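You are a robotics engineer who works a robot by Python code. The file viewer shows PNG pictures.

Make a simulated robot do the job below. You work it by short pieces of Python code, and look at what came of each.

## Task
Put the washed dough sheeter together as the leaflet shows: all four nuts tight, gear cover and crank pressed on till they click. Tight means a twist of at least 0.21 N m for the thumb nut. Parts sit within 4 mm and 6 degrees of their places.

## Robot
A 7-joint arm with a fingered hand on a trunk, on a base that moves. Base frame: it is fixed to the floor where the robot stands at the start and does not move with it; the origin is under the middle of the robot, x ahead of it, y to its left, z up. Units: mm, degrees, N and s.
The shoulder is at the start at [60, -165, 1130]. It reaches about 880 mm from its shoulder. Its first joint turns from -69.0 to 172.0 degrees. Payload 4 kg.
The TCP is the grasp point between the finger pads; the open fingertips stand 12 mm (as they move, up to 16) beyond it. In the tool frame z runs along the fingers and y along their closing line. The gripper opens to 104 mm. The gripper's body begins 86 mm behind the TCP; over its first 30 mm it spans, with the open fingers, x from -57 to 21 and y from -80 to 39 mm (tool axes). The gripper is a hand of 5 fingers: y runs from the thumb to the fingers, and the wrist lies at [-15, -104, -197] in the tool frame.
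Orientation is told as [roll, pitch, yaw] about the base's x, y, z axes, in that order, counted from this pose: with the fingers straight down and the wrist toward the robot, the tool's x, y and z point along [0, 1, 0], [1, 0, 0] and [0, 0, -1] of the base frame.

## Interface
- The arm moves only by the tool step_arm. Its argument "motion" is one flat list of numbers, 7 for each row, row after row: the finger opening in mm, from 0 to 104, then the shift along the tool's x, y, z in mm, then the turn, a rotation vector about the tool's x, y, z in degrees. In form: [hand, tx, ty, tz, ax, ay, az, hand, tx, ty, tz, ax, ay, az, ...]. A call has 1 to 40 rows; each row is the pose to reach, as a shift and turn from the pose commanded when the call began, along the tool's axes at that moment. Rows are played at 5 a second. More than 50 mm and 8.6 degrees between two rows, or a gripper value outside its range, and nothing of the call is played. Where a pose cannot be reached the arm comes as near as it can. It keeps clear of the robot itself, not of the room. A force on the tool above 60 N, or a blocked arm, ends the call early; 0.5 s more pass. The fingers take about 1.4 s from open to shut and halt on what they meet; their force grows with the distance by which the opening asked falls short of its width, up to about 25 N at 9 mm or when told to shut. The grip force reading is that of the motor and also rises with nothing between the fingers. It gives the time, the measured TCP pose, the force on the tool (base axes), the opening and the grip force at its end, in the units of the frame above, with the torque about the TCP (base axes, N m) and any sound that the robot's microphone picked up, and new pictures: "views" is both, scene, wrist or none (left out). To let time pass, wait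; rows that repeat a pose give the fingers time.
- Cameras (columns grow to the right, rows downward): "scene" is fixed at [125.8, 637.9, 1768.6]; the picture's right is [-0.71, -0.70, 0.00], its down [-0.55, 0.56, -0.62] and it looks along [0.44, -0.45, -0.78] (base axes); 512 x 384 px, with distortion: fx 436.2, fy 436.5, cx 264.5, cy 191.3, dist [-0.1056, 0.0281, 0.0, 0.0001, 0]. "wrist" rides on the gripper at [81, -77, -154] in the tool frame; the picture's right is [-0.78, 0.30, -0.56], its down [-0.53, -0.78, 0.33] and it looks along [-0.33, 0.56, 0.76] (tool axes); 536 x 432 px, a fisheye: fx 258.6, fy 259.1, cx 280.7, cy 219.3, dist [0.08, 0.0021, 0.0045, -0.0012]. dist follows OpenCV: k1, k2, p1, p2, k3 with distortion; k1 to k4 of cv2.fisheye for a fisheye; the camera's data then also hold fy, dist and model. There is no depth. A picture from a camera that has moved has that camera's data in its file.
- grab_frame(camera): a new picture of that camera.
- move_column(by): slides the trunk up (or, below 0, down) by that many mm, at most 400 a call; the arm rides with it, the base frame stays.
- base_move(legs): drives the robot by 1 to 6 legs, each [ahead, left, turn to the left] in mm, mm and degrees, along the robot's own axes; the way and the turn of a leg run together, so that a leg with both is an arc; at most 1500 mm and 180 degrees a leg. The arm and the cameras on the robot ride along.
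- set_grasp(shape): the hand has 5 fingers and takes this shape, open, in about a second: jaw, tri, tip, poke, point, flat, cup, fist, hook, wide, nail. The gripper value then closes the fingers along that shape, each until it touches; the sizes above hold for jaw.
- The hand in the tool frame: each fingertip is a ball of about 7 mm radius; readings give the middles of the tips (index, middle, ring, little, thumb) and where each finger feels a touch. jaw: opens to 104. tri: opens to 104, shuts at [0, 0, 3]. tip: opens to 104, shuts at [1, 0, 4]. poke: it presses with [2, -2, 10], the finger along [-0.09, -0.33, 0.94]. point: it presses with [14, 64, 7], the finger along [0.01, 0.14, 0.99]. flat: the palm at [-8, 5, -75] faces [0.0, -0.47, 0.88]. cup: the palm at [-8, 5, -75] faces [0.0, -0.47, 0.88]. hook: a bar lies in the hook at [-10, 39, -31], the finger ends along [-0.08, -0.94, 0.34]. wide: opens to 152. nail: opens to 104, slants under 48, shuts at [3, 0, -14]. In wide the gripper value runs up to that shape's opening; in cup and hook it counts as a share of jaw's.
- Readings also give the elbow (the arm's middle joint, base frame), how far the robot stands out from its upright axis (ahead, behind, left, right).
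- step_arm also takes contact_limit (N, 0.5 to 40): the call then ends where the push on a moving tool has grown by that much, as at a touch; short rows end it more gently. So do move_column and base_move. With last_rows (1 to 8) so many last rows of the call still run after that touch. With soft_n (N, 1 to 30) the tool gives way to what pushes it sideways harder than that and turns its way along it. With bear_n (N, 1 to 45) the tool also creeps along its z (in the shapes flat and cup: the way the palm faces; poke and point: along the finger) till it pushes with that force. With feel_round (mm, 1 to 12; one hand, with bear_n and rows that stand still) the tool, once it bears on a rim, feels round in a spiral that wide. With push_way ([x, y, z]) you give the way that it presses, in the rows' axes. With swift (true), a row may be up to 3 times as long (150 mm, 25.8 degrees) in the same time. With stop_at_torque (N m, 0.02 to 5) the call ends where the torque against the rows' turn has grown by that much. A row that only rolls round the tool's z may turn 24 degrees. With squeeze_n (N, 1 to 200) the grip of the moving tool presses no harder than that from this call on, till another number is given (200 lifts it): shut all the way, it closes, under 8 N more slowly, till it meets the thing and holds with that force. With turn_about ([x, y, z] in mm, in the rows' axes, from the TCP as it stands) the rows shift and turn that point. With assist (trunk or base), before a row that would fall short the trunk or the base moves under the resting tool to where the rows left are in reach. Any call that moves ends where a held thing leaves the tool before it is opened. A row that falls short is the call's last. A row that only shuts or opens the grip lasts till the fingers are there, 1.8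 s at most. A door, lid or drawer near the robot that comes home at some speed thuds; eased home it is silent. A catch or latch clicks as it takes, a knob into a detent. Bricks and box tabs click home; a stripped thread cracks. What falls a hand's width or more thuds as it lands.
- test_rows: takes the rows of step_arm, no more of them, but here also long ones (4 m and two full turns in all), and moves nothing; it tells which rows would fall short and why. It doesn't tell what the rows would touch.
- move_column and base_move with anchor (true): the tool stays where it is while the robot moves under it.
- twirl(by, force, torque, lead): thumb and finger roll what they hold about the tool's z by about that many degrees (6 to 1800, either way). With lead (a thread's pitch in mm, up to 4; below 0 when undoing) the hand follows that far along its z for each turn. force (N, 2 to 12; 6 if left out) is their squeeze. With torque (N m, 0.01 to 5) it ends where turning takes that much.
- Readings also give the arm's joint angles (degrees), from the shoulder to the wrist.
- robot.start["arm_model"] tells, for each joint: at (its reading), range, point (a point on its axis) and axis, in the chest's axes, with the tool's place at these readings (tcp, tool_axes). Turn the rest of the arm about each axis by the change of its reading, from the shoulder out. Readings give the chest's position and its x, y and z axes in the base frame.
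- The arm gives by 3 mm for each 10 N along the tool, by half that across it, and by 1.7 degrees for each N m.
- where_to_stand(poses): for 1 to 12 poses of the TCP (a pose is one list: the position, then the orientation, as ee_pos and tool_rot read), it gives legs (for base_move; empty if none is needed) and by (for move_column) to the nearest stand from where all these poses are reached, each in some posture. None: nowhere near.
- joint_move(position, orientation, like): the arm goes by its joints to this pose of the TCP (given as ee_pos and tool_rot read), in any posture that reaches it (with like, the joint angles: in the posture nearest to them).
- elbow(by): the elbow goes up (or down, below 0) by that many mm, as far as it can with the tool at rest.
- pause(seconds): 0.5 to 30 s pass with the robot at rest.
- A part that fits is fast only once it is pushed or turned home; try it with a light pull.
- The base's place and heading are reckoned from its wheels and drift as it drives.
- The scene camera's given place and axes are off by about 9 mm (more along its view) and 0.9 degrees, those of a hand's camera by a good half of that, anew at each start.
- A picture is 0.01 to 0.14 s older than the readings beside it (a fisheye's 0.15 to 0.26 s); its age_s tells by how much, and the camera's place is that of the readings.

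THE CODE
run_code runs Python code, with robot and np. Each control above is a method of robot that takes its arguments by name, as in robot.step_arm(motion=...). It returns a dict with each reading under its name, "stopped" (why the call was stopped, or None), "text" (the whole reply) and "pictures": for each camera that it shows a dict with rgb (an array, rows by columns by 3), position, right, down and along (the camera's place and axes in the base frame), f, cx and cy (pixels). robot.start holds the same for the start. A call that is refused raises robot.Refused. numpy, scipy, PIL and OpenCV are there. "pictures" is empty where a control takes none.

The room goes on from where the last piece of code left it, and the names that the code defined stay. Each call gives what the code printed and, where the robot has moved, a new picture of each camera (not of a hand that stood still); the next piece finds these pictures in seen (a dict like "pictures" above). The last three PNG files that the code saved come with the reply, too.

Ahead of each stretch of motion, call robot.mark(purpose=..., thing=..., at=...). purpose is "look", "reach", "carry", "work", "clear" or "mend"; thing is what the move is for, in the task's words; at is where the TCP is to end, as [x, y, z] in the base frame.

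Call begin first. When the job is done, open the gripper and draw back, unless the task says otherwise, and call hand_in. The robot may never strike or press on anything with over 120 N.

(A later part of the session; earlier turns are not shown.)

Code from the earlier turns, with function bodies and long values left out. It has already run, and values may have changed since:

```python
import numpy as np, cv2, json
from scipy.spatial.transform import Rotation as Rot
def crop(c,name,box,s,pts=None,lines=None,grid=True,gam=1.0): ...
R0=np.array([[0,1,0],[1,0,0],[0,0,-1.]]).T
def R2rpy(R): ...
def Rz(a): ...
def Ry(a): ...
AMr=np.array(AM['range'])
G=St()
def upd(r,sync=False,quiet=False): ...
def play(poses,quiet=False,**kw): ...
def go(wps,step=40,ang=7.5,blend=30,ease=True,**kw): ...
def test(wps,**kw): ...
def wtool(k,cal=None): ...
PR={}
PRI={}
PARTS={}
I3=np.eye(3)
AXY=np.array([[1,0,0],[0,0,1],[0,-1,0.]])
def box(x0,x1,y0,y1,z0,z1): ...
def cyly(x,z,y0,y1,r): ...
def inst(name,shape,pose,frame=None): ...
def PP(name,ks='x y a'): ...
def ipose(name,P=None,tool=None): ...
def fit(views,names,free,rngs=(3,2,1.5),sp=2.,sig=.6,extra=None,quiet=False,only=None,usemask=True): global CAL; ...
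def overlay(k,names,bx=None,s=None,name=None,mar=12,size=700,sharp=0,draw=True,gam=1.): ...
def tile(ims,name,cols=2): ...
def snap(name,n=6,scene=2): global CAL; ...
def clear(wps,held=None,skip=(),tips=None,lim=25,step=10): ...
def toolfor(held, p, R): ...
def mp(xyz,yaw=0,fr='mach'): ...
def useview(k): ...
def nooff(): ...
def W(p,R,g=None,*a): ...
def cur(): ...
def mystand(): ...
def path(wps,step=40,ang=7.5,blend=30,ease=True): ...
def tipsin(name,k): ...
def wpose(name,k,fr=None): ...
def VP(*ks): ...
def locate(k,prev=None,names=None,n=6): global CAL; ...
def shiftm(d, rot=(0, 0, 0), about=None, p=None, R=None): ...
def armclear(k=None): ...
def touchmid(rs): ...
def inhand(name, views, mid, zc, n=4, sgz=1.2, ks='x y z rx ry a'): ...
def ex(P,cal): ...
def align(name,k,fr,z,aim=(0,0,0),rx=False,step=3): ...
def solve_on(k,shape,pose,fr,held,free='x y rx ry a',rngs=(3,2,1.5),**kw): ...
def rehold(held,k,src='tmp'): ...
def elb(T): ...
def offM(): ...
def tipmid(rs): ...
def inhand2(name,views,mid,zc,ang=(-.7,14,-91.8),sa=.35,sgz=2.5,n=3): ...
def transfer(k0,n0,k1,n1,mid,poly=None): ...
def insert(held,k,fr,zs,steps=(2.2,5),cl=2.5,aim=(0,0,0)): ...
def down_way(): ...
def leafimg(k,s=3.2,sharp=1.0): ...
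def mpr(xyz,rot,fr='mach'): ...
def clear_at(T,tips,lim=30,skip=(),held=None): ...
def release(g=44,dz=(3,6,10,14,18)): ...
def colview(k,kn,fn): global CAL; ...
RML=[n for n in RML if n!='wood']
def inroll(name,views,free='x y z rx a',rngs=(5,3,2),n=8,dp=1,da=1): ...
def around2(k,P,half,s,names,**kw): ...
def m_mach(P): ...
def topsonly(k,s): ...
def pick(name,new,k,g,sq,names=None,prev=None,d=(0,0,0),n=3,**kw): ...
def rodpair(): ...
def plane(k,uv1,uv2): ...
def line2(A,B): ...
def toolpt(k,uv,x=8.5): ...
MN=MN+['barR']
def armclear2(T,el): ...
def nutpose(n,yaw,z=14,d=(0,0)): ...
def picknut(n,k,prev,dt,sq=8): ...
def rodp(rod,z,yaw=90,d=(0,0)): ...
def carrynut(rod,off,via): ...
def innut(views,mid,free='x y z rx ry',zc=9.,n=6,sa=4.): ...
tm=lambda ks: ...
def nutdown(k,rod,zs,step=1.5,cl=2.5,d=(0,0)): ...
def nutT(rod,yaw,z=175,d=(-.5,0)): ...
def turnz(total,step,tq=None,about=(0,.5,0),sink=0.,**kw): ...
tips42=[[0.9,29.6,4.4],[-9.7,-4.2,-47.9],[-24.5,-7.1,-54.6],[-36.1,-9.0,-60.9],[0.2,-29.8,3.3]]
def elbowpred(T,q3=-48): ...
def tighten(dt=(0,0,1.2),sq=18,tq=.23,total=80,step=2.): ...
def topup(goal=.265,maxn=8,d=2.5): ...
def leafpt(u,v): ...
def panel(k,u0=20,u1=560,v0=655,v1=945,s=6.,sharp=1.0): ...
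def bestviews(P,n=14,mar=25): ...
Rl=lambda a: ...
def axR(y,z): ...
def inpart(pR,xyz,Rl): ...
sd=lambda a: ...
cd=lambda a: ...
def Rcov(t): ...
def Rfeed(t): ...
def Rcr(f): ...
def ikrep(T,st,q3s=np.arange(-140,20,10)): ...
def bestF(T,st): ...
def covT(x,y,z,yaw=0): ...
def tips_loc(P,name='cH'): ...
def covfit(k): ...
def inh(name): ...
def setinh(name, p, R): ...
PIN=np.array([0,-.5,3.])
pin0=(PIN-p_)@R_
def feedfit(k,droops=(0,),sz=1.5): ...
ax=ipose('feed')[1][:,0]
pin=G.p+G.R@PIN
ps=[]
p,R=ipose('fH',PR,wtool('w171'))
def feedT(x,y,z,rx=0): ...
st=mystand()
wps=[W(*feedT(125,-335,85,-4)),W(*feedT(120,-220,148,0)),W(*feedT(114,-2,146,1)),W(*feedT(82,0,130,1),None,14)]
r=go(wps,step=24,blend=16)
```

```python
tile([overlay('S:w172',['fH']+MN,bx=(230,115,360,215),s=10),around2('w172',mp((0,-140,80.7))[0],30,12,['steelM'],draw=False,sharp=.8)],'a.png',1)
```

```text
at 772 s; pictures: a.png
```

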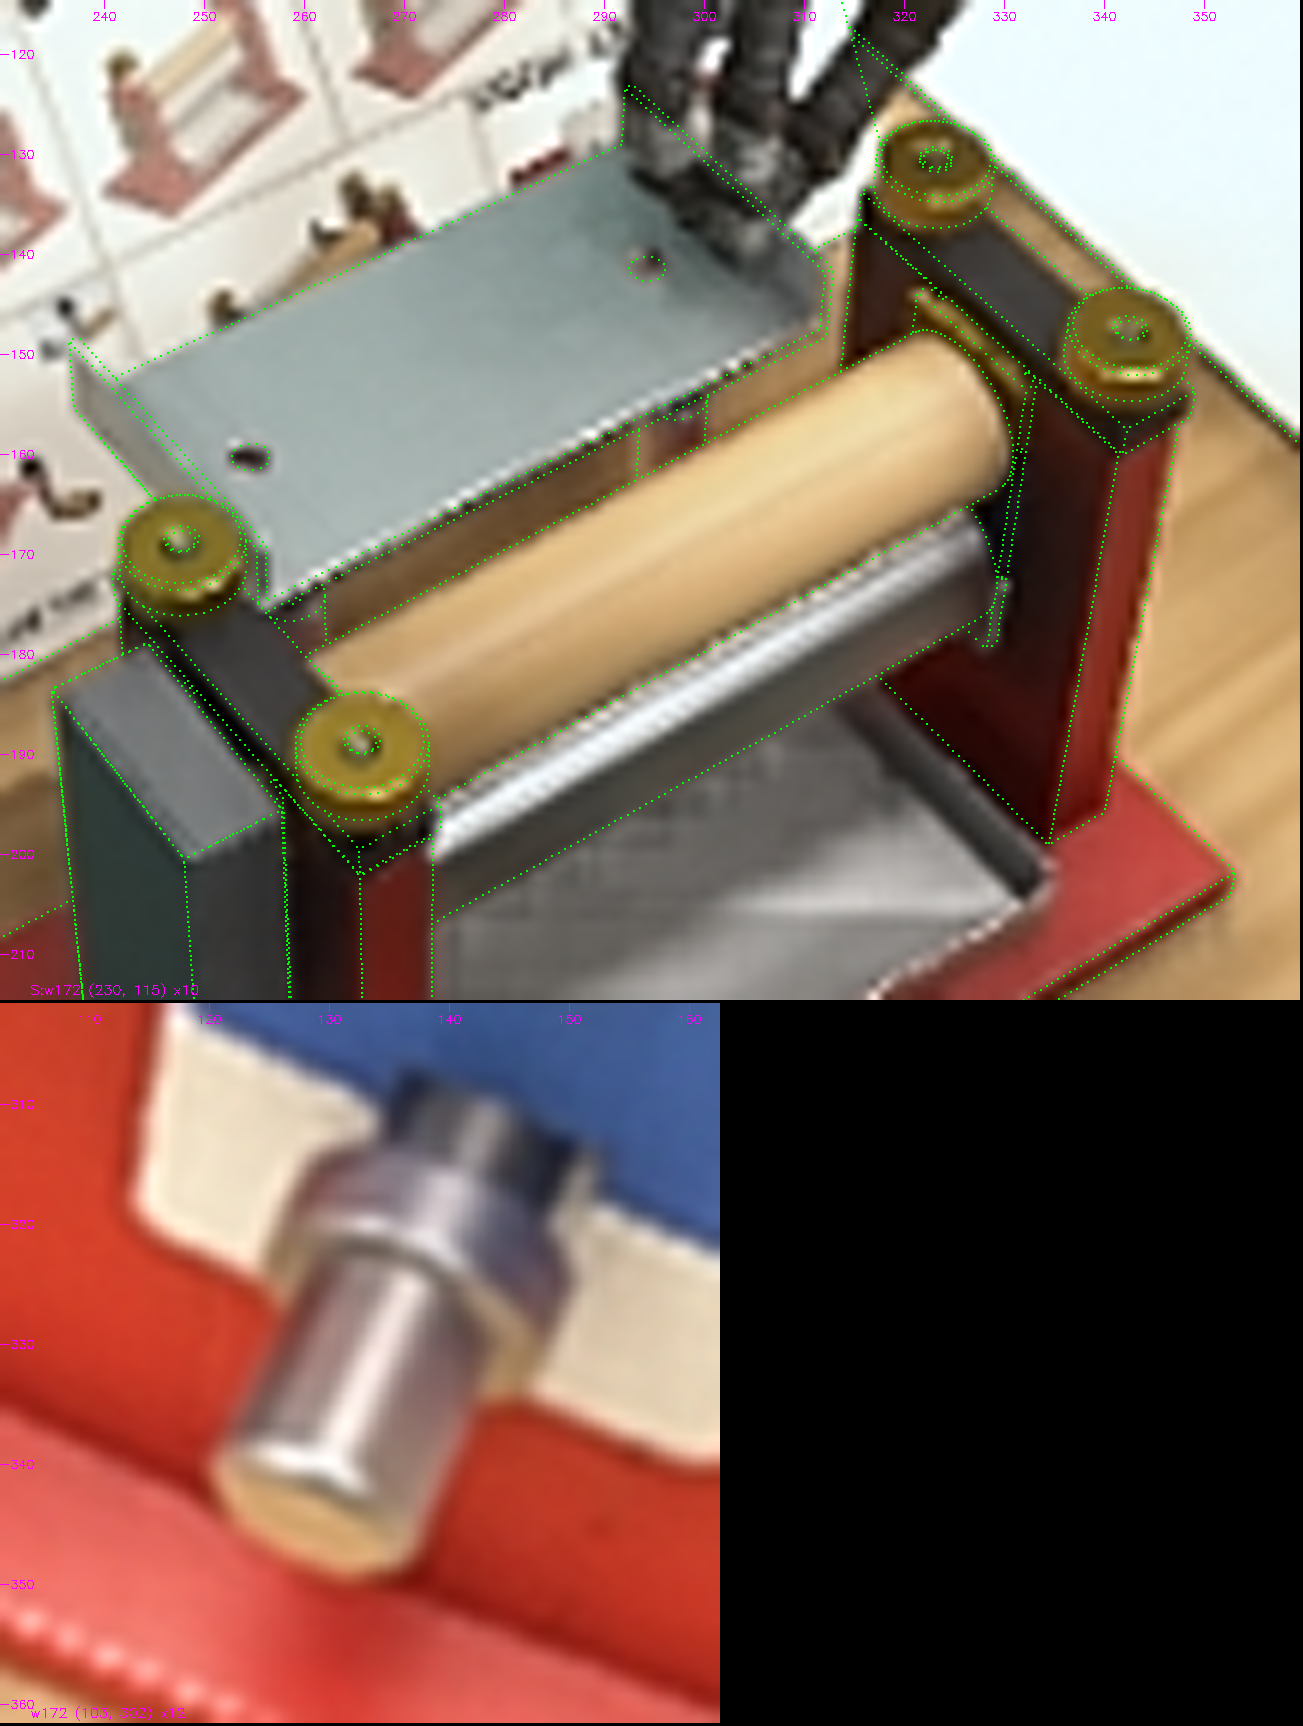

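```python
print({k:round(v,2) for k,v in PR.items() if k.startswith('po') or k.startswith('pi')})
def feedfit2(k):
    ks=PP('fH','x y z rx ry a')
    def ex(P,cal):
        p,R=ipose('fH',P,(np.zeros(3),I3)); t=(PIN-p)@R; return [(t[0]-pin0[0])/1.5,(t[1]+PR['fy']-PR['fw']/2)/.8,(t[2]-pin0[2])/2.]
    fit([k,'S:'+k],['fH'],ks,rngs=(2.5,1.5,1.2),extra=ex); w=wpose('fH',k,'mach'); p,R=mpr(w[:3],w[3:]); o,Q=ipose('mach')
    print('tray',w,'holes',[np.round((p+R@[0,s*PR['poy'],0]-o)@Q,1) for s in(-1,1)])
feedfit2('w172'); useview('w172')
r=go([W(*feedT(73,0,121),None,6),W(*feedT(70.5,0,110),None,4)],blend=3,contact_limit=2.5)
snap('w173',5,4); locate('w173','w172',MN,n=3); feedfit2('w173')
tile([overlay('S:w173',['fH','mach'],bx=(230,120,330,195),s=10),overlay('w173',['fH','mach'],bx=(220,140,340,300),s=5,gam=.8)],'a.png',2)
```

```text
{'pox': 70.52, 'poy': 60.27, 'por': 8.66, 'poh': 94.43, 'pinr': 3, 'pinh': 12}
fH.x=69.93(0.37) fH.y=-9.35(0.37) fH.z=-50.55(0.44) fH.rx=-24.79(0.28) fH.ry=-6.63(0.75) fH.a=-87.75(0.40)
{'w172': (248, 0.34), 'S:w172': (205, 0.32)}
tray [ 83.02   1.82 129.29   1.07   0.74  -0.34] holes [array([ 82.6, -58.4, 128.2]), array([ 83.4,  62.1, 130.4])]
offset [-0.1   2.87 -0.38] [-0.11 -0.29  0.08]
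time_s:773.2 | ee_pos:[622.9, -1.6, 961.8] | tool_rot:[8.3, -24.8, 76.0] | ft_force:[-0.9, 0.7, -1.9] | torque:[-0.12, 0.07, 0.04] | finger_gap:0.0 | grip_force:25.6 | joint angles:[81.1, 73.1, -84.2, 103.2, 140.6, -48.8, -57.6]   {'touch': [[7.8, 2.6, 0.0], [-8.2, 2.2, 2.0], None, None, [0.0, -2.6, 3.0]], "joints allow a turn about the tool's z of": [220.0, -140.0]}
w173 [ 1.28  1.64  1.38 -0.1  -0.24 -0.02] [5.53, 5.4, 2.86]
fH.x=69.72(0.51) fH.y=-9.02(0.44) fH.z=-51.07(0.65) fH.rx=-24.94(0.43) fH.ry=-5.93(0.93) fH.a=-88.18(0.48)
{'w173': (238, 0.37), 'S:w173': (104, 0.42)}
tray [ 71.33  -0.17 110.36   0.04   1.1   -0.39] holes [array([ 70.9, -60.4, 110.3]), array([ 71.7,  60.1, 110.4])]
at 773 s; pictures: scene, wrist, a.png
```

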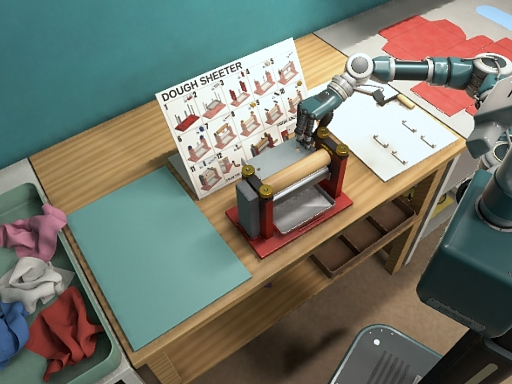

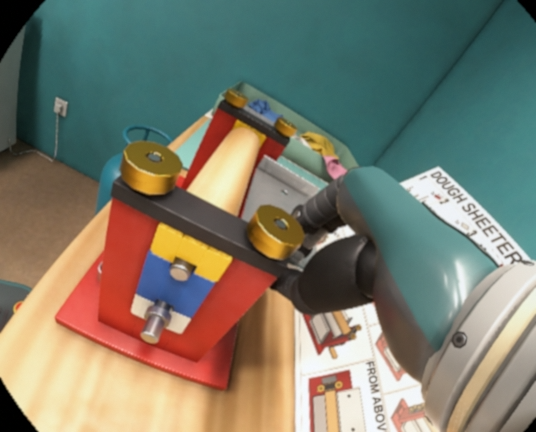

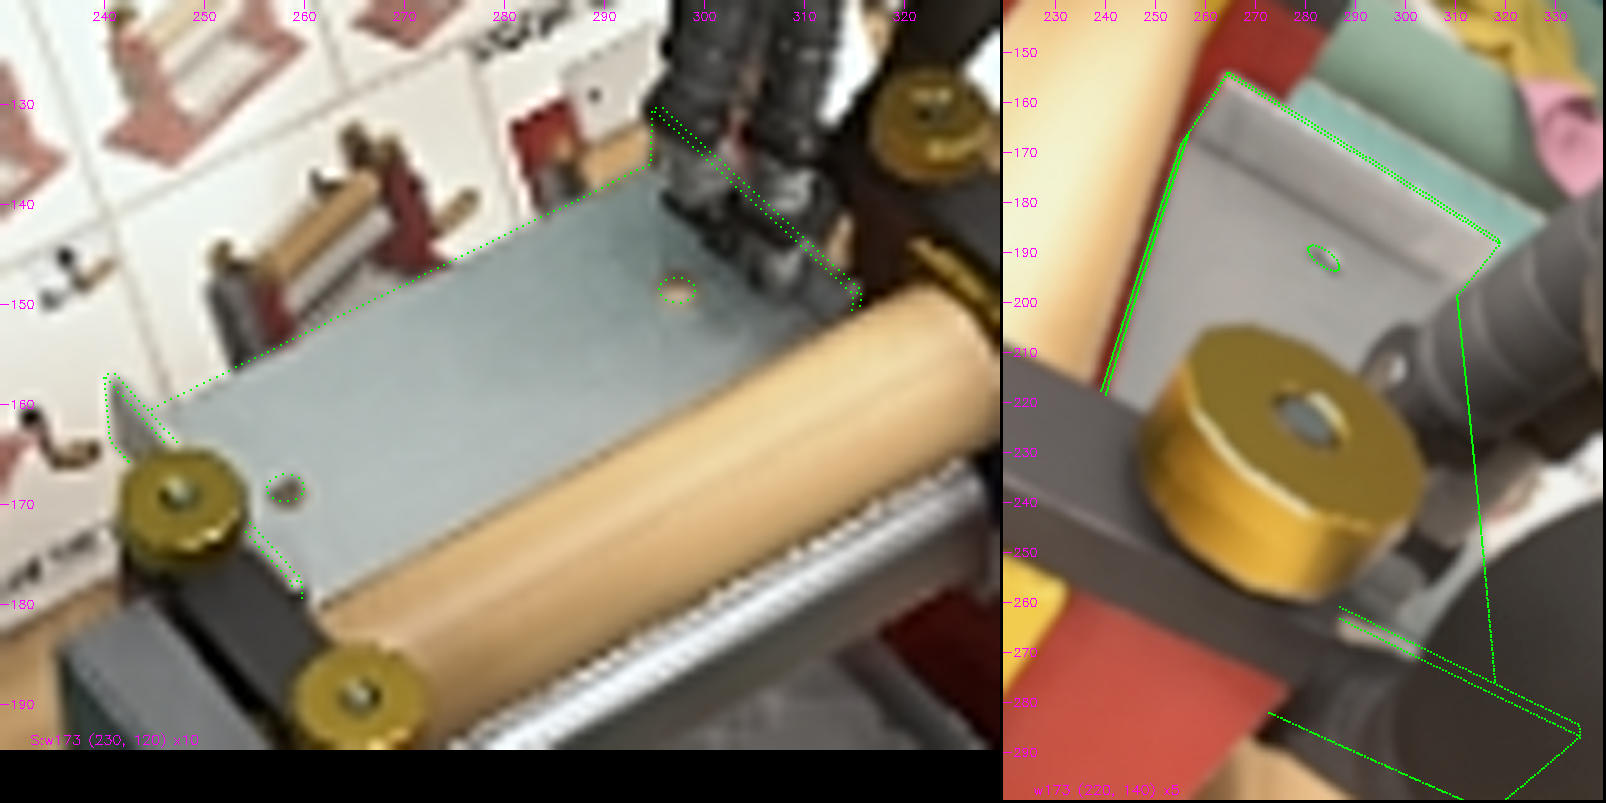

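```python
p,R=cur(); useview('w173'); p,R=shiftm((-.8,.1,0),(0,-.5,.25),about=(71,0,110))
r=go([W(p+[0,0,-2],R,None,1.5),W(p+[0,0,-19],R,None,1.5)],blend=0,ease=False,contact_limit=2.5)
snap('w174',5,4); locate('w174','w173',MN,n=3)
tile([overlay('S:w174',['fH','mach'],bx=(230,120,330,195),s=10),overlay('w174',['fH','mach'],bx=(220,140,340,300),s=5,gam=.8),overlay('S:w174',['fH','mach'],bx=(230,120,330,195),s=10,draw=False),overlay('w174',['fH','mach'],bx=(220,140,340,300),s=5,gam=.8,draw=False)],'a.png',2)
print(wpose('fH','w174','mach'))
```

```text
offset [0.71 2.48 0.16] [ 0.18 -0.06 -0.22]
time_s:776.4 | ee_pos:[623.3, -1.4, 945.7] | tool_rot:[7.4, -24.7, 76.8] | ft_force:[0.1, -0.3, 0.3] | torque:[-0.11, 0.02, 0.04] | finger_gap:0.0 | grip_force:24.8 | joint angles:[78.8, 72.8, -84.1, 102.8, 140.9, -47.9, -60.5] | STOP: stopped in row 13: the force on the tool changed by as much as was asked; the commanded pose now lies on the row's line, as far along as the tool got {'touch': [[8.3, 3.3, 1.3], [-9.1, 3.0, 1.0], None, None, [-0.8, -2.9, 3.2]], "joints allow a turn about the tool's z of": [30.0, -140.0], 'stopped in row 13': "the force on the tool changed by as much as was asked; the commanded pose now lies on the row's line, as far along as the tool got"}
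w174 [ 0.34  1.88 -0.24 -0.05 -0.11 -0.  ] [5.48, 5.23, 3.58]
[70.55  0.31 93.34  0.06  0.5   0.06]
at 776 s; pictures: scene, wrist, a.png
```

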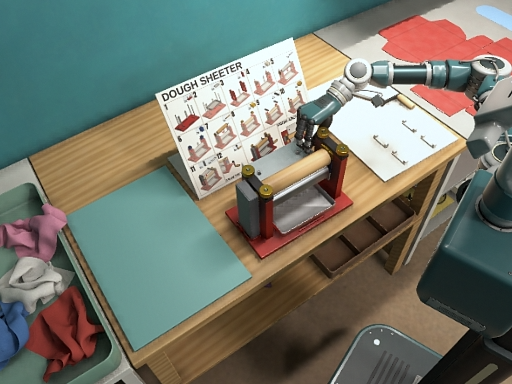

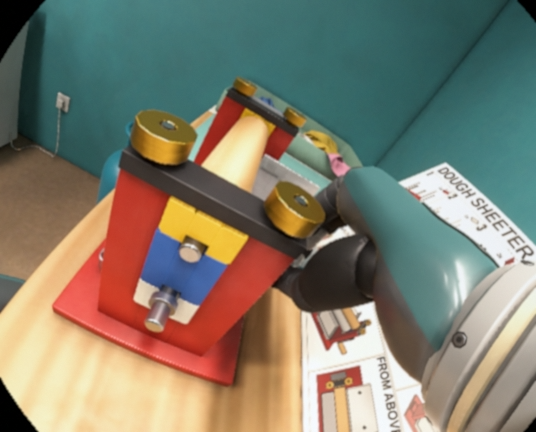

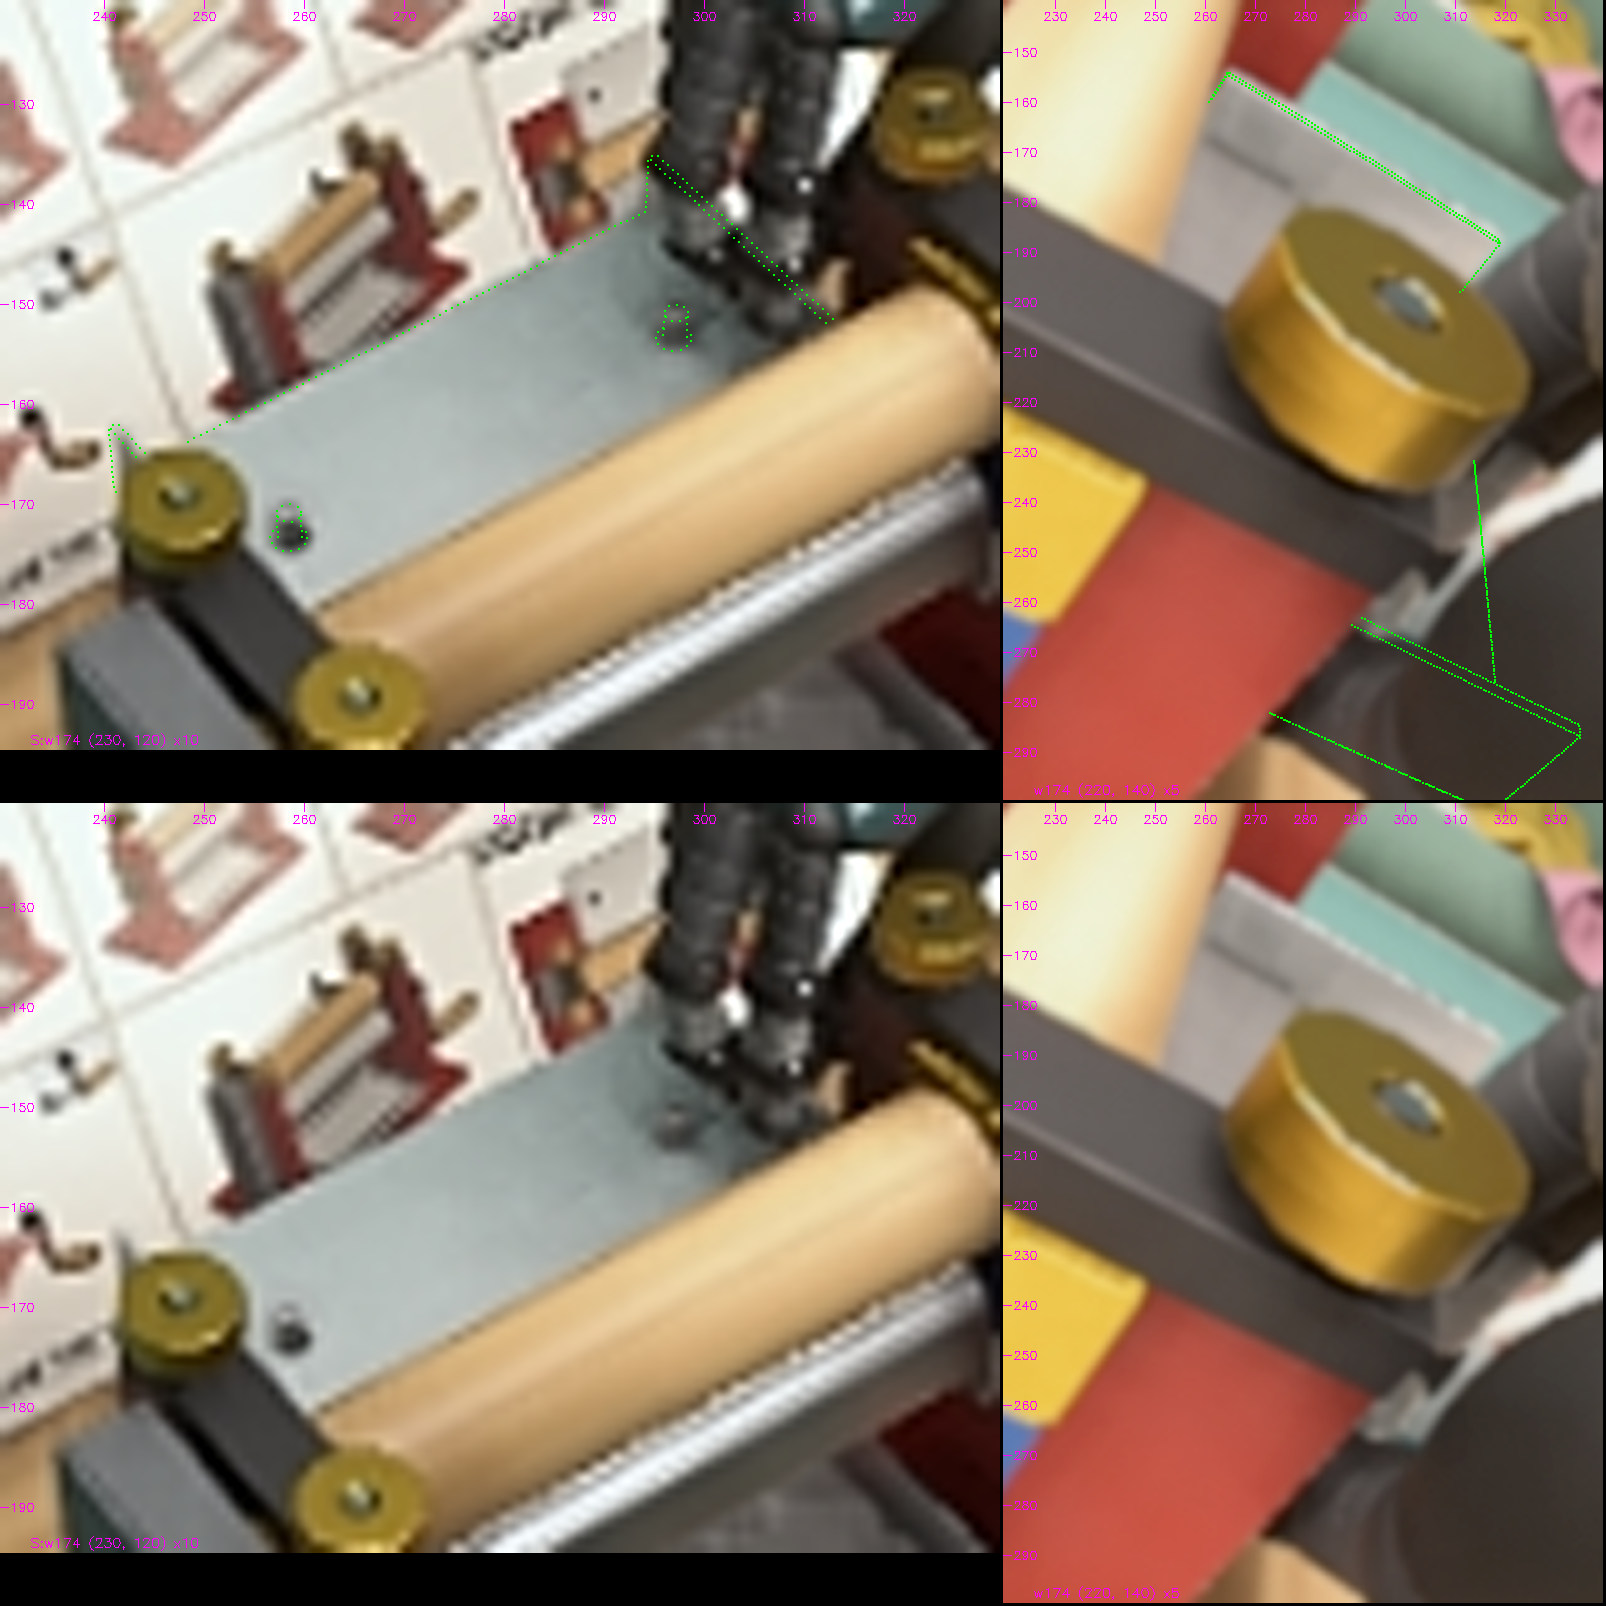

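```python
inst('feedM','feed',[70.5,0,94.4,0,0,0],'mach')
st=mystand(); print(st); print(AMr)
def crT(y,th,f,gy=16.,psi=0): # crank on the axle line, closed end at y, arm th degrees down from pointing back
    return inpart(mpr((0.2,y,80.7),(0,th-90,0)),(0,gy,0),Ry(psi)@Rcr(f))
print(mpr((0,0,0),(0,-90,0))[1]@[0,0,-1])
for f in(90,80,70):
    for th in(0,45,70,90):
        o=ikrep(crT(-157,th,f),st); s=f'f{f} th{th}: '
        for b,v in o.items():
            m,q,el=max(v,key=lambda a:a[0]); s+=f' {b} m{m:.0f} q{np.round(q).astype(int)} el{np.round(el).astype(int)} |'
        print(s)
    o=ikrep(inpart(ipose('crank'),(0,16,0),Rcr(f)),st); s=f'f{f} pick: '
    for b,v in o.items():
        m,q,el=max(v,key=lambda a:a[0]); s+=f' {b} m{m:.0f} q{np.round(q).astype(int)} el{np.round(el).astype(int)} |'
    print(s)
```

```text
(np.float64(110.65474308484507), np.float64(73.82876140431068), np.float64(9.781990358412026), np.float64(1124.5))
[[ -66.  170.]
 [ -23.  147.]
 [-147.  147.]
 [   2.  144.]
 [-164.  164.]
 [-115.  115.]
 [-172.  172.]]
[ 0.98 -0.19 -0.  ]
f90 th0:  F m2 q[ 132   57 -140  142   55  -74  109] el[ 398 -326 1244] | N m2 q[ 132   57 -140  142 -125   74  -71] el[ 398 -326 1244] |
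f90 th45:  F m30 q[ 106   59 -110  109  103  -85   67] el[ 425 -327 1171] | N m30 q[ 106   59 -110  109  -77   85 -113] el[ 425 -327 1171] |
f90 th70:  F m23 q[ 105   50 -120   88  127  -92   51] el[ 463 -285 1175] | N m23 q[ 105   50 -120   88  -53   92 -129] el[ 463 -285 1175] |
f90 th90:  F m12 q[ 101   40 -130   72  145 -103   40] el[ 494 -239 1162] | N m12 q[ 101   40 -130   72  -35  103 -140] el[ 494 -239 1162] |
f90 pick:  F m24 q[ 101   72 -120   81   65  -91  124] el[ 369 -372 1137] | N m24 q[ 101   72 -120   81 -115   91  -56] el[ 369 -372 1137] |
f80 th0:  F m1 q[ 131   68 -140  143   50  -68  107] el[ 361 -367 1203] | N m1 q[ 131   68 -140  143 -130   68  -73] el[ 361 -367 1203] |
f80 th45:  F m33 q[ 106   65 -110  111  105  -79   70] el[ 401 -349 1163] | N m33 q[ 106   65 -110  111  -75   79 -110] el[ 401 -349 1163] |
f80 th70:  F m27 q[ 105   55 -120   91  130  -87   56] el[ 443 -309 1170] | N m27 q[ 105   55 -120   91  -50   87 -124] el[ 443 -309 1170] |
f80 th90:  F m16 q[ 102   45 -130   75  148  -98   46] el[ 479 -265 1162] | N m17 q[ 102   45 -130   75  -32   98 -134] el[ 479 -265 1162] |
f80 pick:  F m27 q[ 101   77 -120   90   57  -87  134] el[ 342 -387 1133] | N m27 q[ 101   77 -120   90 -123   87  -46] el[ 342 -387 1133] |
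f70 th0: 
f70 th45:  F m31 q[ 106   71 -110  113  106  -72   72] el[ 374 -368 1152] | N m31 q[ 106   71 -110  113  -74   72 -108] el[ 374 -368 1152] |
f70 th70:  F m30 q[  98   62 -110   94  127  -85   63] el[ 417 -337 1143] | N m30 q[  98   62 -110   94  -53   85 -117] el[ 417 -337 1143] |
f70 th90:  F m19 q[  97   53 -120   79  145  -95   56] el[ 454 -301 1141] | N m20 q[  97   53 -120   79  -35   95 -124] el[ 454 -301 1141] |
f70 pick:  F m29 q[  83   83 -100   97   47  -86  142] el[ 314 -398 1113] | N m30 q[  92   82 -110   97 -132   85  -37] el[ 316 -398 1120] |
at 776 s; pictures: none, as the robot has not moved
```

```python
useview('w174'); G.scene=[n for n in G.scene if n!='fH']+['feedM']
Q=ipose('mach')[1]
wps=[(G.p+Q@[1,0,8],G.R,14,6),(G.p+Q@[8,0,30],G.R,14,14),(G.p+Q@[30,-15,62],G.R,14,25),(G.p+Q@[45,-90,95],G.R,14,35)]
tips14=[[8.5,14,4],[-8.5,14,4],[-26,-5,-55],[-37,-7,-62],[0,-14,2.7]]
clear(wps,tips=tips14,lim=12)
robot.mark(purpose='clear',thing='feed tray',at=list(map(float,wps[-1][0])))
r=play([(G.p,G.R,14)]*3+path([(G.p,G.R,14)]+wps,blend=8)[1:] if False else [(G.p,G.R,14)]*3,quiet=True)
r=go(wps,blend=8)
r=upd(robot.set_grasp(shape='tip')); G.grip=104
snap('w175',5,4); locate('w175','w174',MN,n=4)
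fit(['w175','S:w175'],['feedM'],PP('feedM','x y z rx ry a'),rngs=(2.5,1.5))
tile([overlay('S:w175',['feedM','mach'],bx=(230,120,330,195),s=8),overlay('w175',['feedM','mach'],bx=(140,110,340,300),s=4,gam=.8)],'a.png',2)
```

```text
offset [ 0.23  2.44 -0.61] [ 0.07 -0.09  0.01]
clearance {'mach/fing': (8.4, '1/8'), 'frR/thumb': (6.3, '1/8'), 'barR/thumb': (11.8, '2/8'), 'feedM/fing': (3.5, '1/8'), 'feedM/thumb': (5.6, '1/8')}
time_s:780.4 | ee_pos:[649.0, -99.7, 1040.2] | tool_rot:[7.5, -25.0, 76.8] | ft_force:[-0.7, -0.2, -0.4] | torque:[-0.02, 0.01, 0.02] | finger_gap:13.7 | grip_force:0.0 | joint angles:[84.9, 76.0, -75.1, 88.7, 144.0, -70.0, -59.1]   {"joints allow a turn about the tool's z of": [230.0, -110.0]}
time_s:781.3 | ee_pos:[649.0, -99.4, 1040.1] | tool_rot:[7.5, -25.0, 76.8] | ft_force:[-0.4, -0.2, 0.2] | torque:[-0.02, -0.01, 0.0] | finger_gap:90.3 | grip_force:0.1 | joint angles:[84.9, 76.0, -75.2, 88.7, 144.0, -70.0, -59.1]   
w175 [ 0.31  2.63 -0.36 -0.18 -0.13  0.17] [5.09, 5.08, 5.08, 5.07]
feedM.x=70.27(0.25) feedM.y=-0.45(0.71) feedM.z=93.75(0.64) feedM.rx=0.16(0.43) feedM.ry=-0.47(0.89) feedM.a=0.67(0.24)
{'w175': (257, 0.26), 'S:w175': (84, 0.18)}
at 782 s; pictures: scene, wrist, a.png
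```

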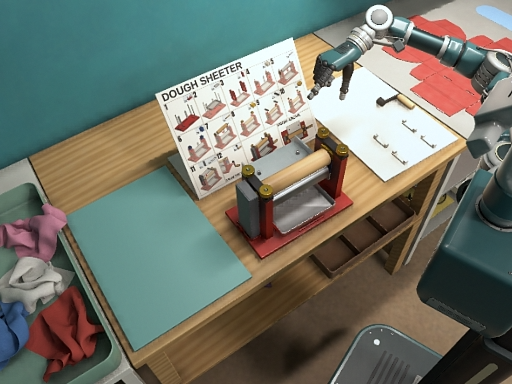

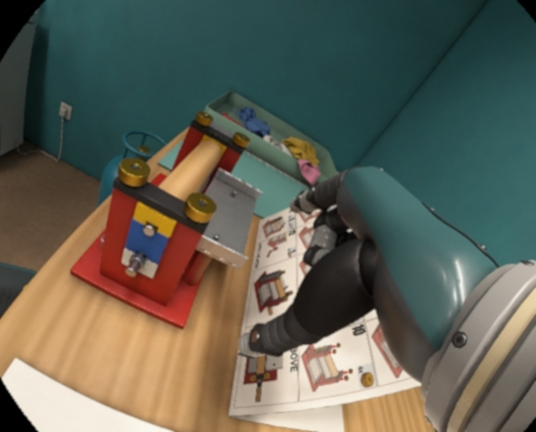

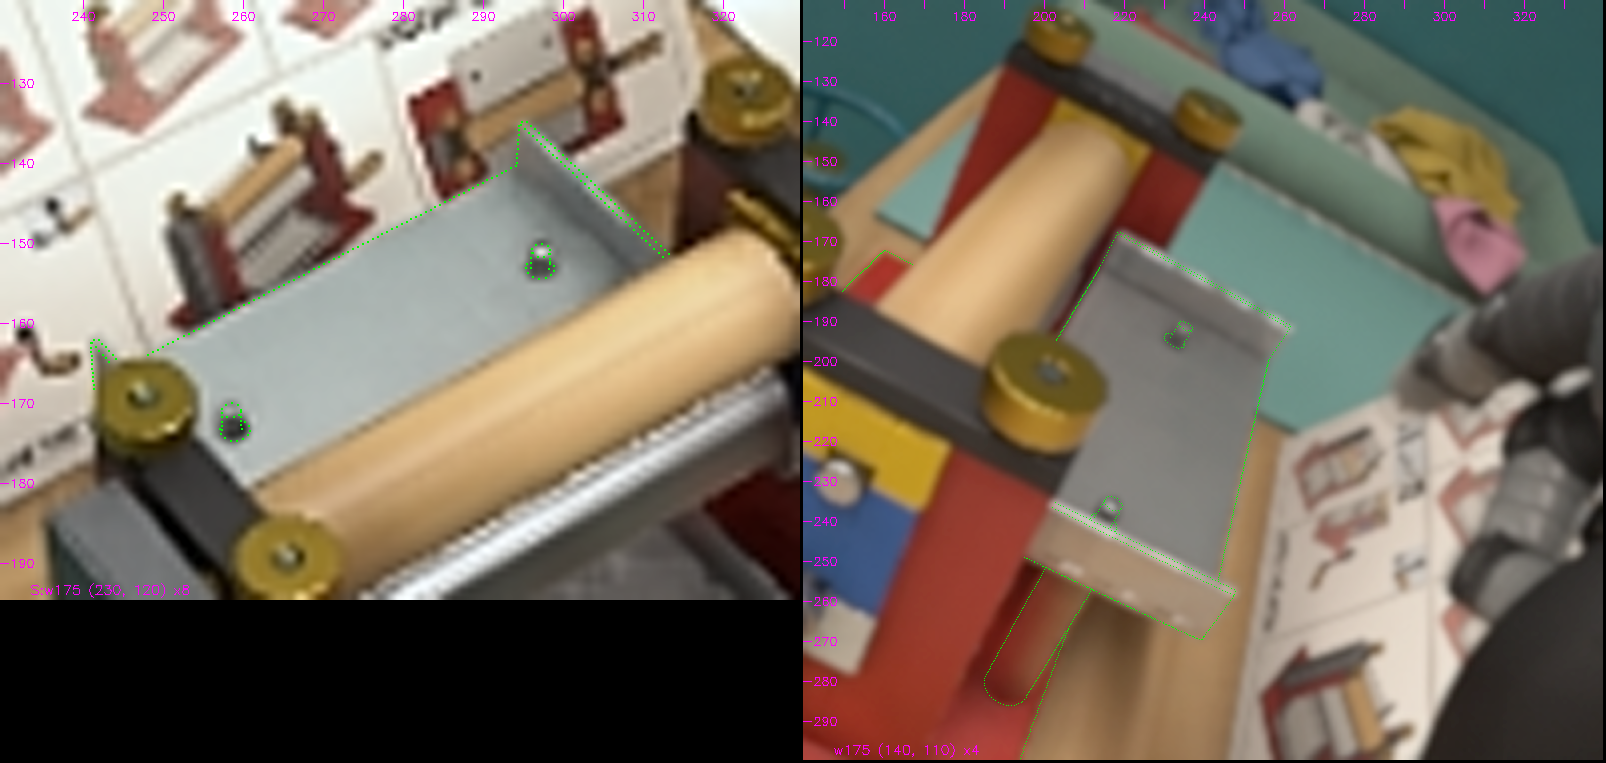

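```python
MN.append('feedM')
PR.update(Sr=6.,Sl=15.,Scr=8.7,Scl=5.3)
PARTS['stub']=lambda P:[cyly(0,0,-P['Sl'],0,P['Sr']),cyly(0,0,0,P['Scl'],P['Scr'])]
inst('stub','stub',[0.1,-135.2,80.65,0,0,0],'mach')
vs=['w172','w173','w174','w175','w159','w143','w133x','w131','w138']; vs=[k for k in vs if k in G.views]
old={k:list(G.views[k]['inst']) for k in vs}
for k in vs: G.views[k]['inst']=[n for n in old[k] if n!='steelM']+['stub']
fit(vs,['stub'],PP('stub','x y z')+['Sr','Sl','Scr','Scl'],rngs=(3,2,1.5),sp=1.)
tile([around2(k,ipose('stub')[0]+[0,-5,0],25,8,['stub'],sharp=.6) for k in vs[:6]],'a.png',3)
for k in vs: G.views[k]['inst']=old[k]
nooff(); G.off=(np.array([0,1.5,0.]),np.eye(3))
CF=82; CG=(3.3*sd(CF),16.-3.3*cd(CF),0); RC=Rcr(CF)
gK=inpart(ipose('crank'),CG,RC); preK=(gK[0]+[0,0,52],gK[1])
print(gK[0],R2rpy(gK[1]))
Rn=cur()[1]
wps=[W([640,-230,1010],Rz(35)@R0,40),W([640,-340,965],Rz(-30)@R0,40),W([650,-400,920],Rz(-85)@R0,40),W(*preK,40)]
clear(wps,tips=tips42,lim=45); test(wps+[W(*gK,40)])
```

```text
stub.x=0.36(0.05) stub.y=-134.96(0.18) stub.z=80.91(0.28) Sr=5.94(0.06) Sl=14.46(0.16) Scr=8.83(0.08) Scl=4.87(0.18)
{'w172': (206, 0.32), 'w173': (225, 0.24), 'w174': (249, 0.19), 'w175': (135, 0.33), 'w159': (117, 0.36), 'w143': (72, 0.32), 'w131': (161, 0.5), 'w138': (138, 0.31)}
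[ 656.51 -409.53  842.71] [   8.     0.  -102.8]
clearance {'crank/fing': (39.7, '64/64'), 'crank/thumb': (40.2, '64/64')}
every row is in reach
fingertips at the last pose, as now bent (base frame): [[641.0, -465.0, 839.0], [639.0, -402.0, 887.0], [623.0, -395.0, 894.0], [612.0, -392.0, 898.0], [666.0, -352.0, 841.0]]
at 784 s; pictures: scene, wrist, a.png
```

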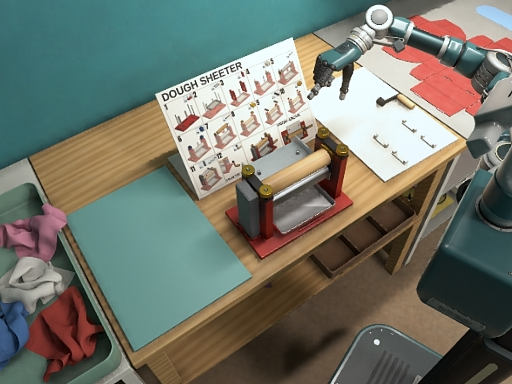

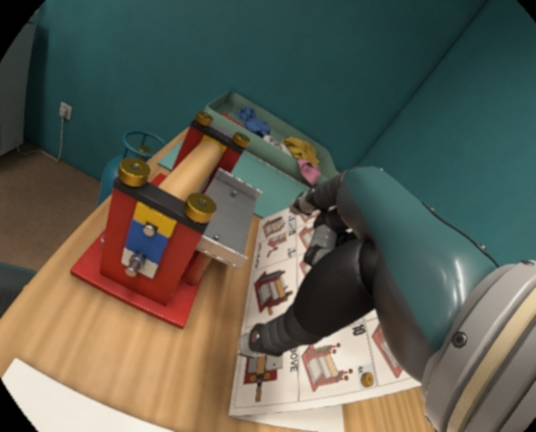

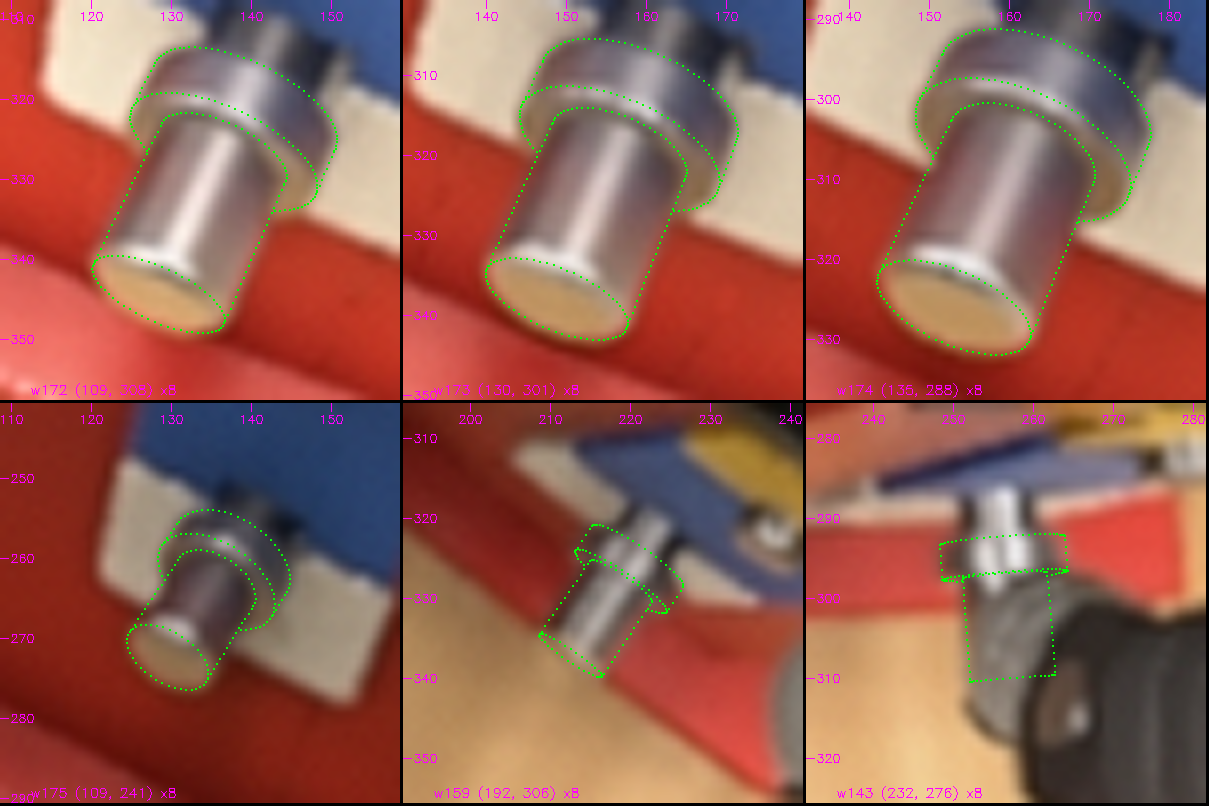

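```python
robot.mark(purpose='reach',thing='crank',at=list(map(float,W(*gK)[0])))
r=go(wps,blend=50,ang=8.2); print(r['elbow'],armclear(),r['fingertips'])
snap('w176',5); locate('w176','w167',RML,n=6)
tile([overlay('w176',RML,bx=(0,0,536,432),s=2),around2('w176',ipose('crank')[0],45,8,['crank'],gam=.6,sharp=.6)],'a.png')
```

```text
time_s:789.2 | ee_pos:[652.4, -409.5, 894.4] | tool_rot:[8.1, -0.1, -102.7] | ft_force:[0.4, 0.5, -0.5] | torque:[0.0, -0.01, -0.04] | finger_gap:40.1 | grip_force:0.0 | joint angles:[80.1, 79.7, -84.6, 90.3, 52.9, -100.2, 124.2]   {"joints allow a turn about the tool's z of": [70.0, -260.0]}
[325.4, -386.3, 1111.6] {} [[0.8, 26.8, 4.2], [-9.1, -4.4, -47.2], [-25.4, -7.0, -55.5], [-35.8, -7.1, -61.9], [-0.2, -28.0, 3.5]]
w176 [-2.8   2.6   0.3   0.12  0.16  0.2 ] [6.09, 5.47, 5.41, 5.05, 3.5, 3.46]
at 789 s; pictures: scene, wrist, a.png
```

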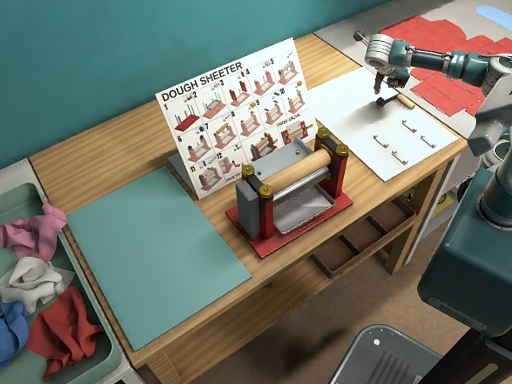

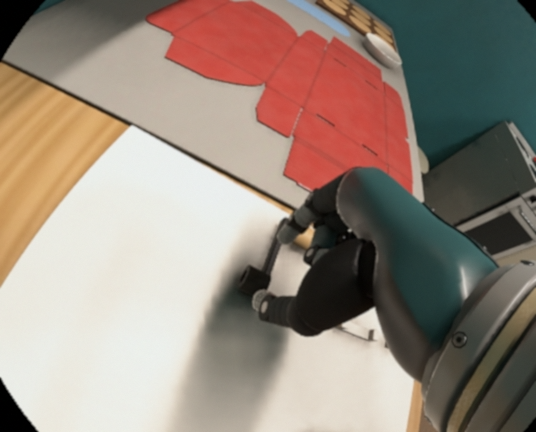

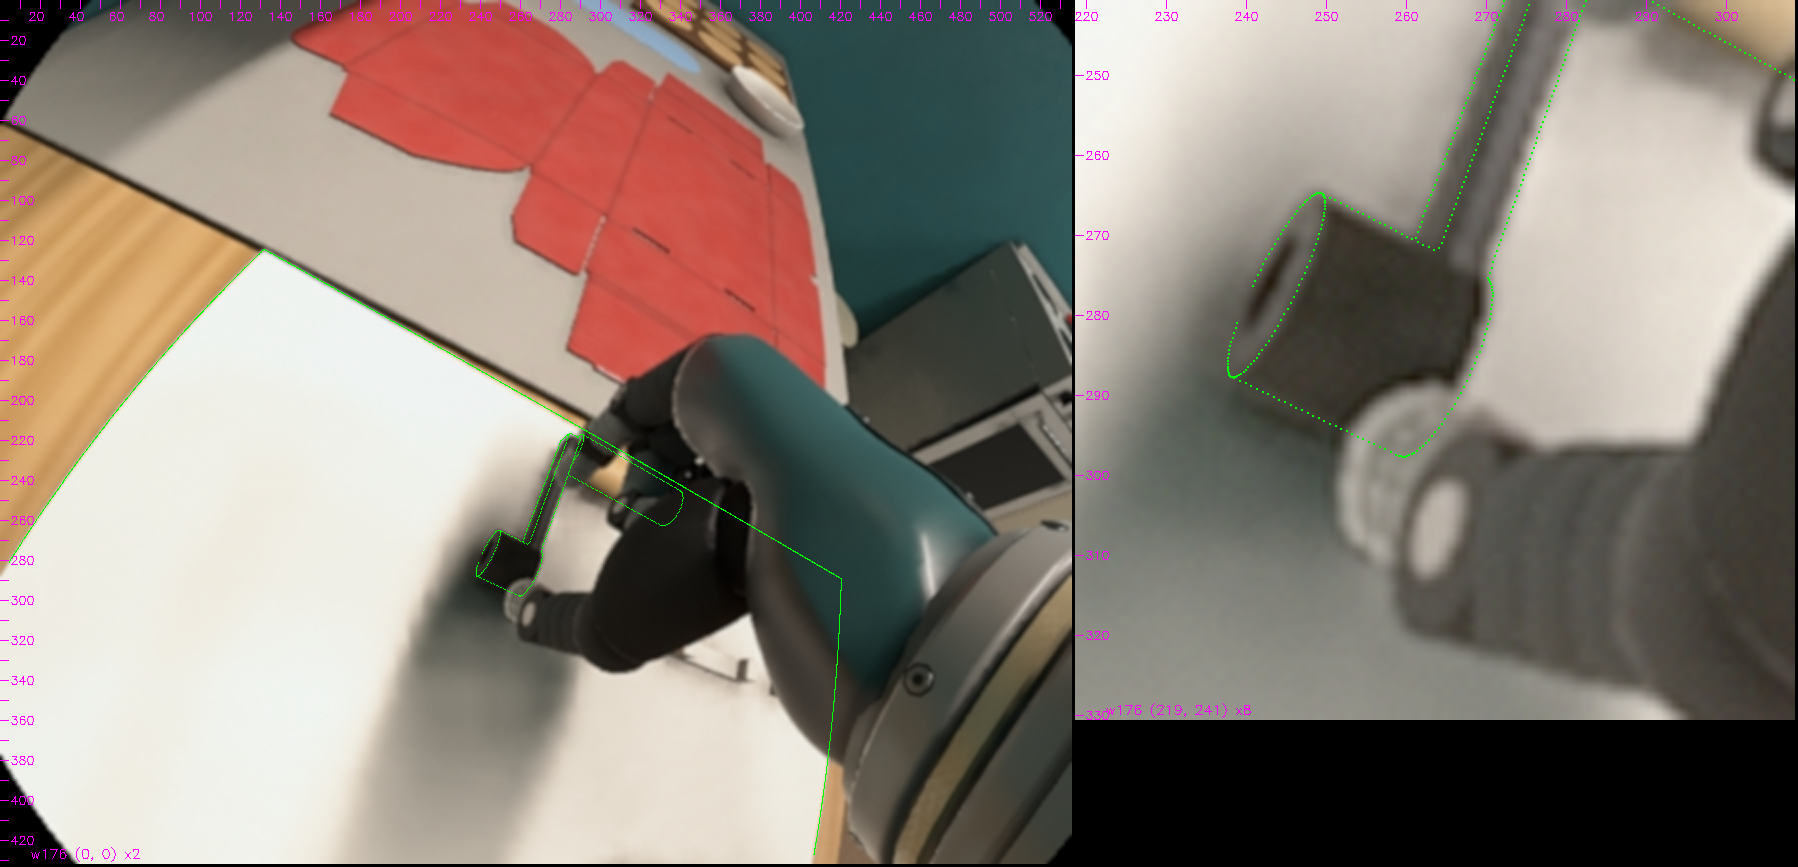

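```python
PR['Kor']=6.6; PRI['Kor']=(6.6,1.)
PARTS['crank']=lambda P:[cyly(0,0,0,P['Khl'],P['Khr']),box(-P['Kaw'],P['Kaw'],0,P['Kat'],-P['KL']-P['Ke'],0),cyly(0,-P['KL'],-P['Kgl'],0,P['Kgr']),('o',np.array([0,P['Khl'],0.]),AXY,np.array([P['Kor'],P['Kor'],0.]))]
vs=['w160','w161','w167','w176']
fit(vs,['crank','wmat'],PP('crF','x y z a')+['Khr','Khl','Kat','Kaw','Kor']+VP('w176'),rngs=(2,1.5),sp=1.)
useview('w176'); gK=inpart(ipose('crank'),CG,RC)
r=go([W(gK[0]+[0,0,20],gK[1],36,16),W(gK[0]+[0,0,.8],gK[1],36,4)],blend=3,contact_limit=2.5)
snap('w177',5); locate('w177','w176',RML,n=4); print(tipsin('crank','w177')[[0,4]])
tile([around2('w177',ipose('crank')[0],50,8,['crank'],gam=.6,sharp=.6)],'a.png')
```

```text
crF.x=641.55(0.12) crF.y=-406.09(0.07) crF.z=11.18(0.25) crF.a=-12.75(0.09) Khr=11.58(0.13) Khl=21.64(0.20) Kat=6.27(0.16) Kaw=6.07(0.24) Kor=6.22(0.68) v_w176_0=-2.86(0.25) v_w176_1=2.57(0.26) v_w176_2=0.32(0.13) v_w176_3=0.14(0.09) v_w176_4=0.14(0.08) v_w176_5=0.22(0.06)
{'w160': (1370, 0.27), 'w161': (1580, 0.24), 'w167': (1824, 0.16), 'w176': (1395, 0.1)}
offset [-4.54  2.22 -0.55] [-0.    0.13  0.09]
time_s:791.8 | ee_pos:[657.2, -408.8, 843.8] | tool_rot:[8.0, 0.0, -102.5] | ft_force:[-0.2, 0.3, -0.6] | torque:[-0.03, 0.0, -0.01] | finger_gap:36.0 | grip_force:0.1 | joint angles:[74.6, 77.6, -86.1, 87.5, 52.3, -94.0, 127.6]   {"joints allow a turn about the tool's z of": [80.0, -90.0]}
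w177 [-3.8   1.61  0.67 -0.11 -0.14 -0.22] [6.17, 5.54, 3.82, 3.48]
[[  0.56  15.09 -25.15]
 [  1.88  14.91  26.75]]
at 792 s; pictures: scene, wrist, a.png
```

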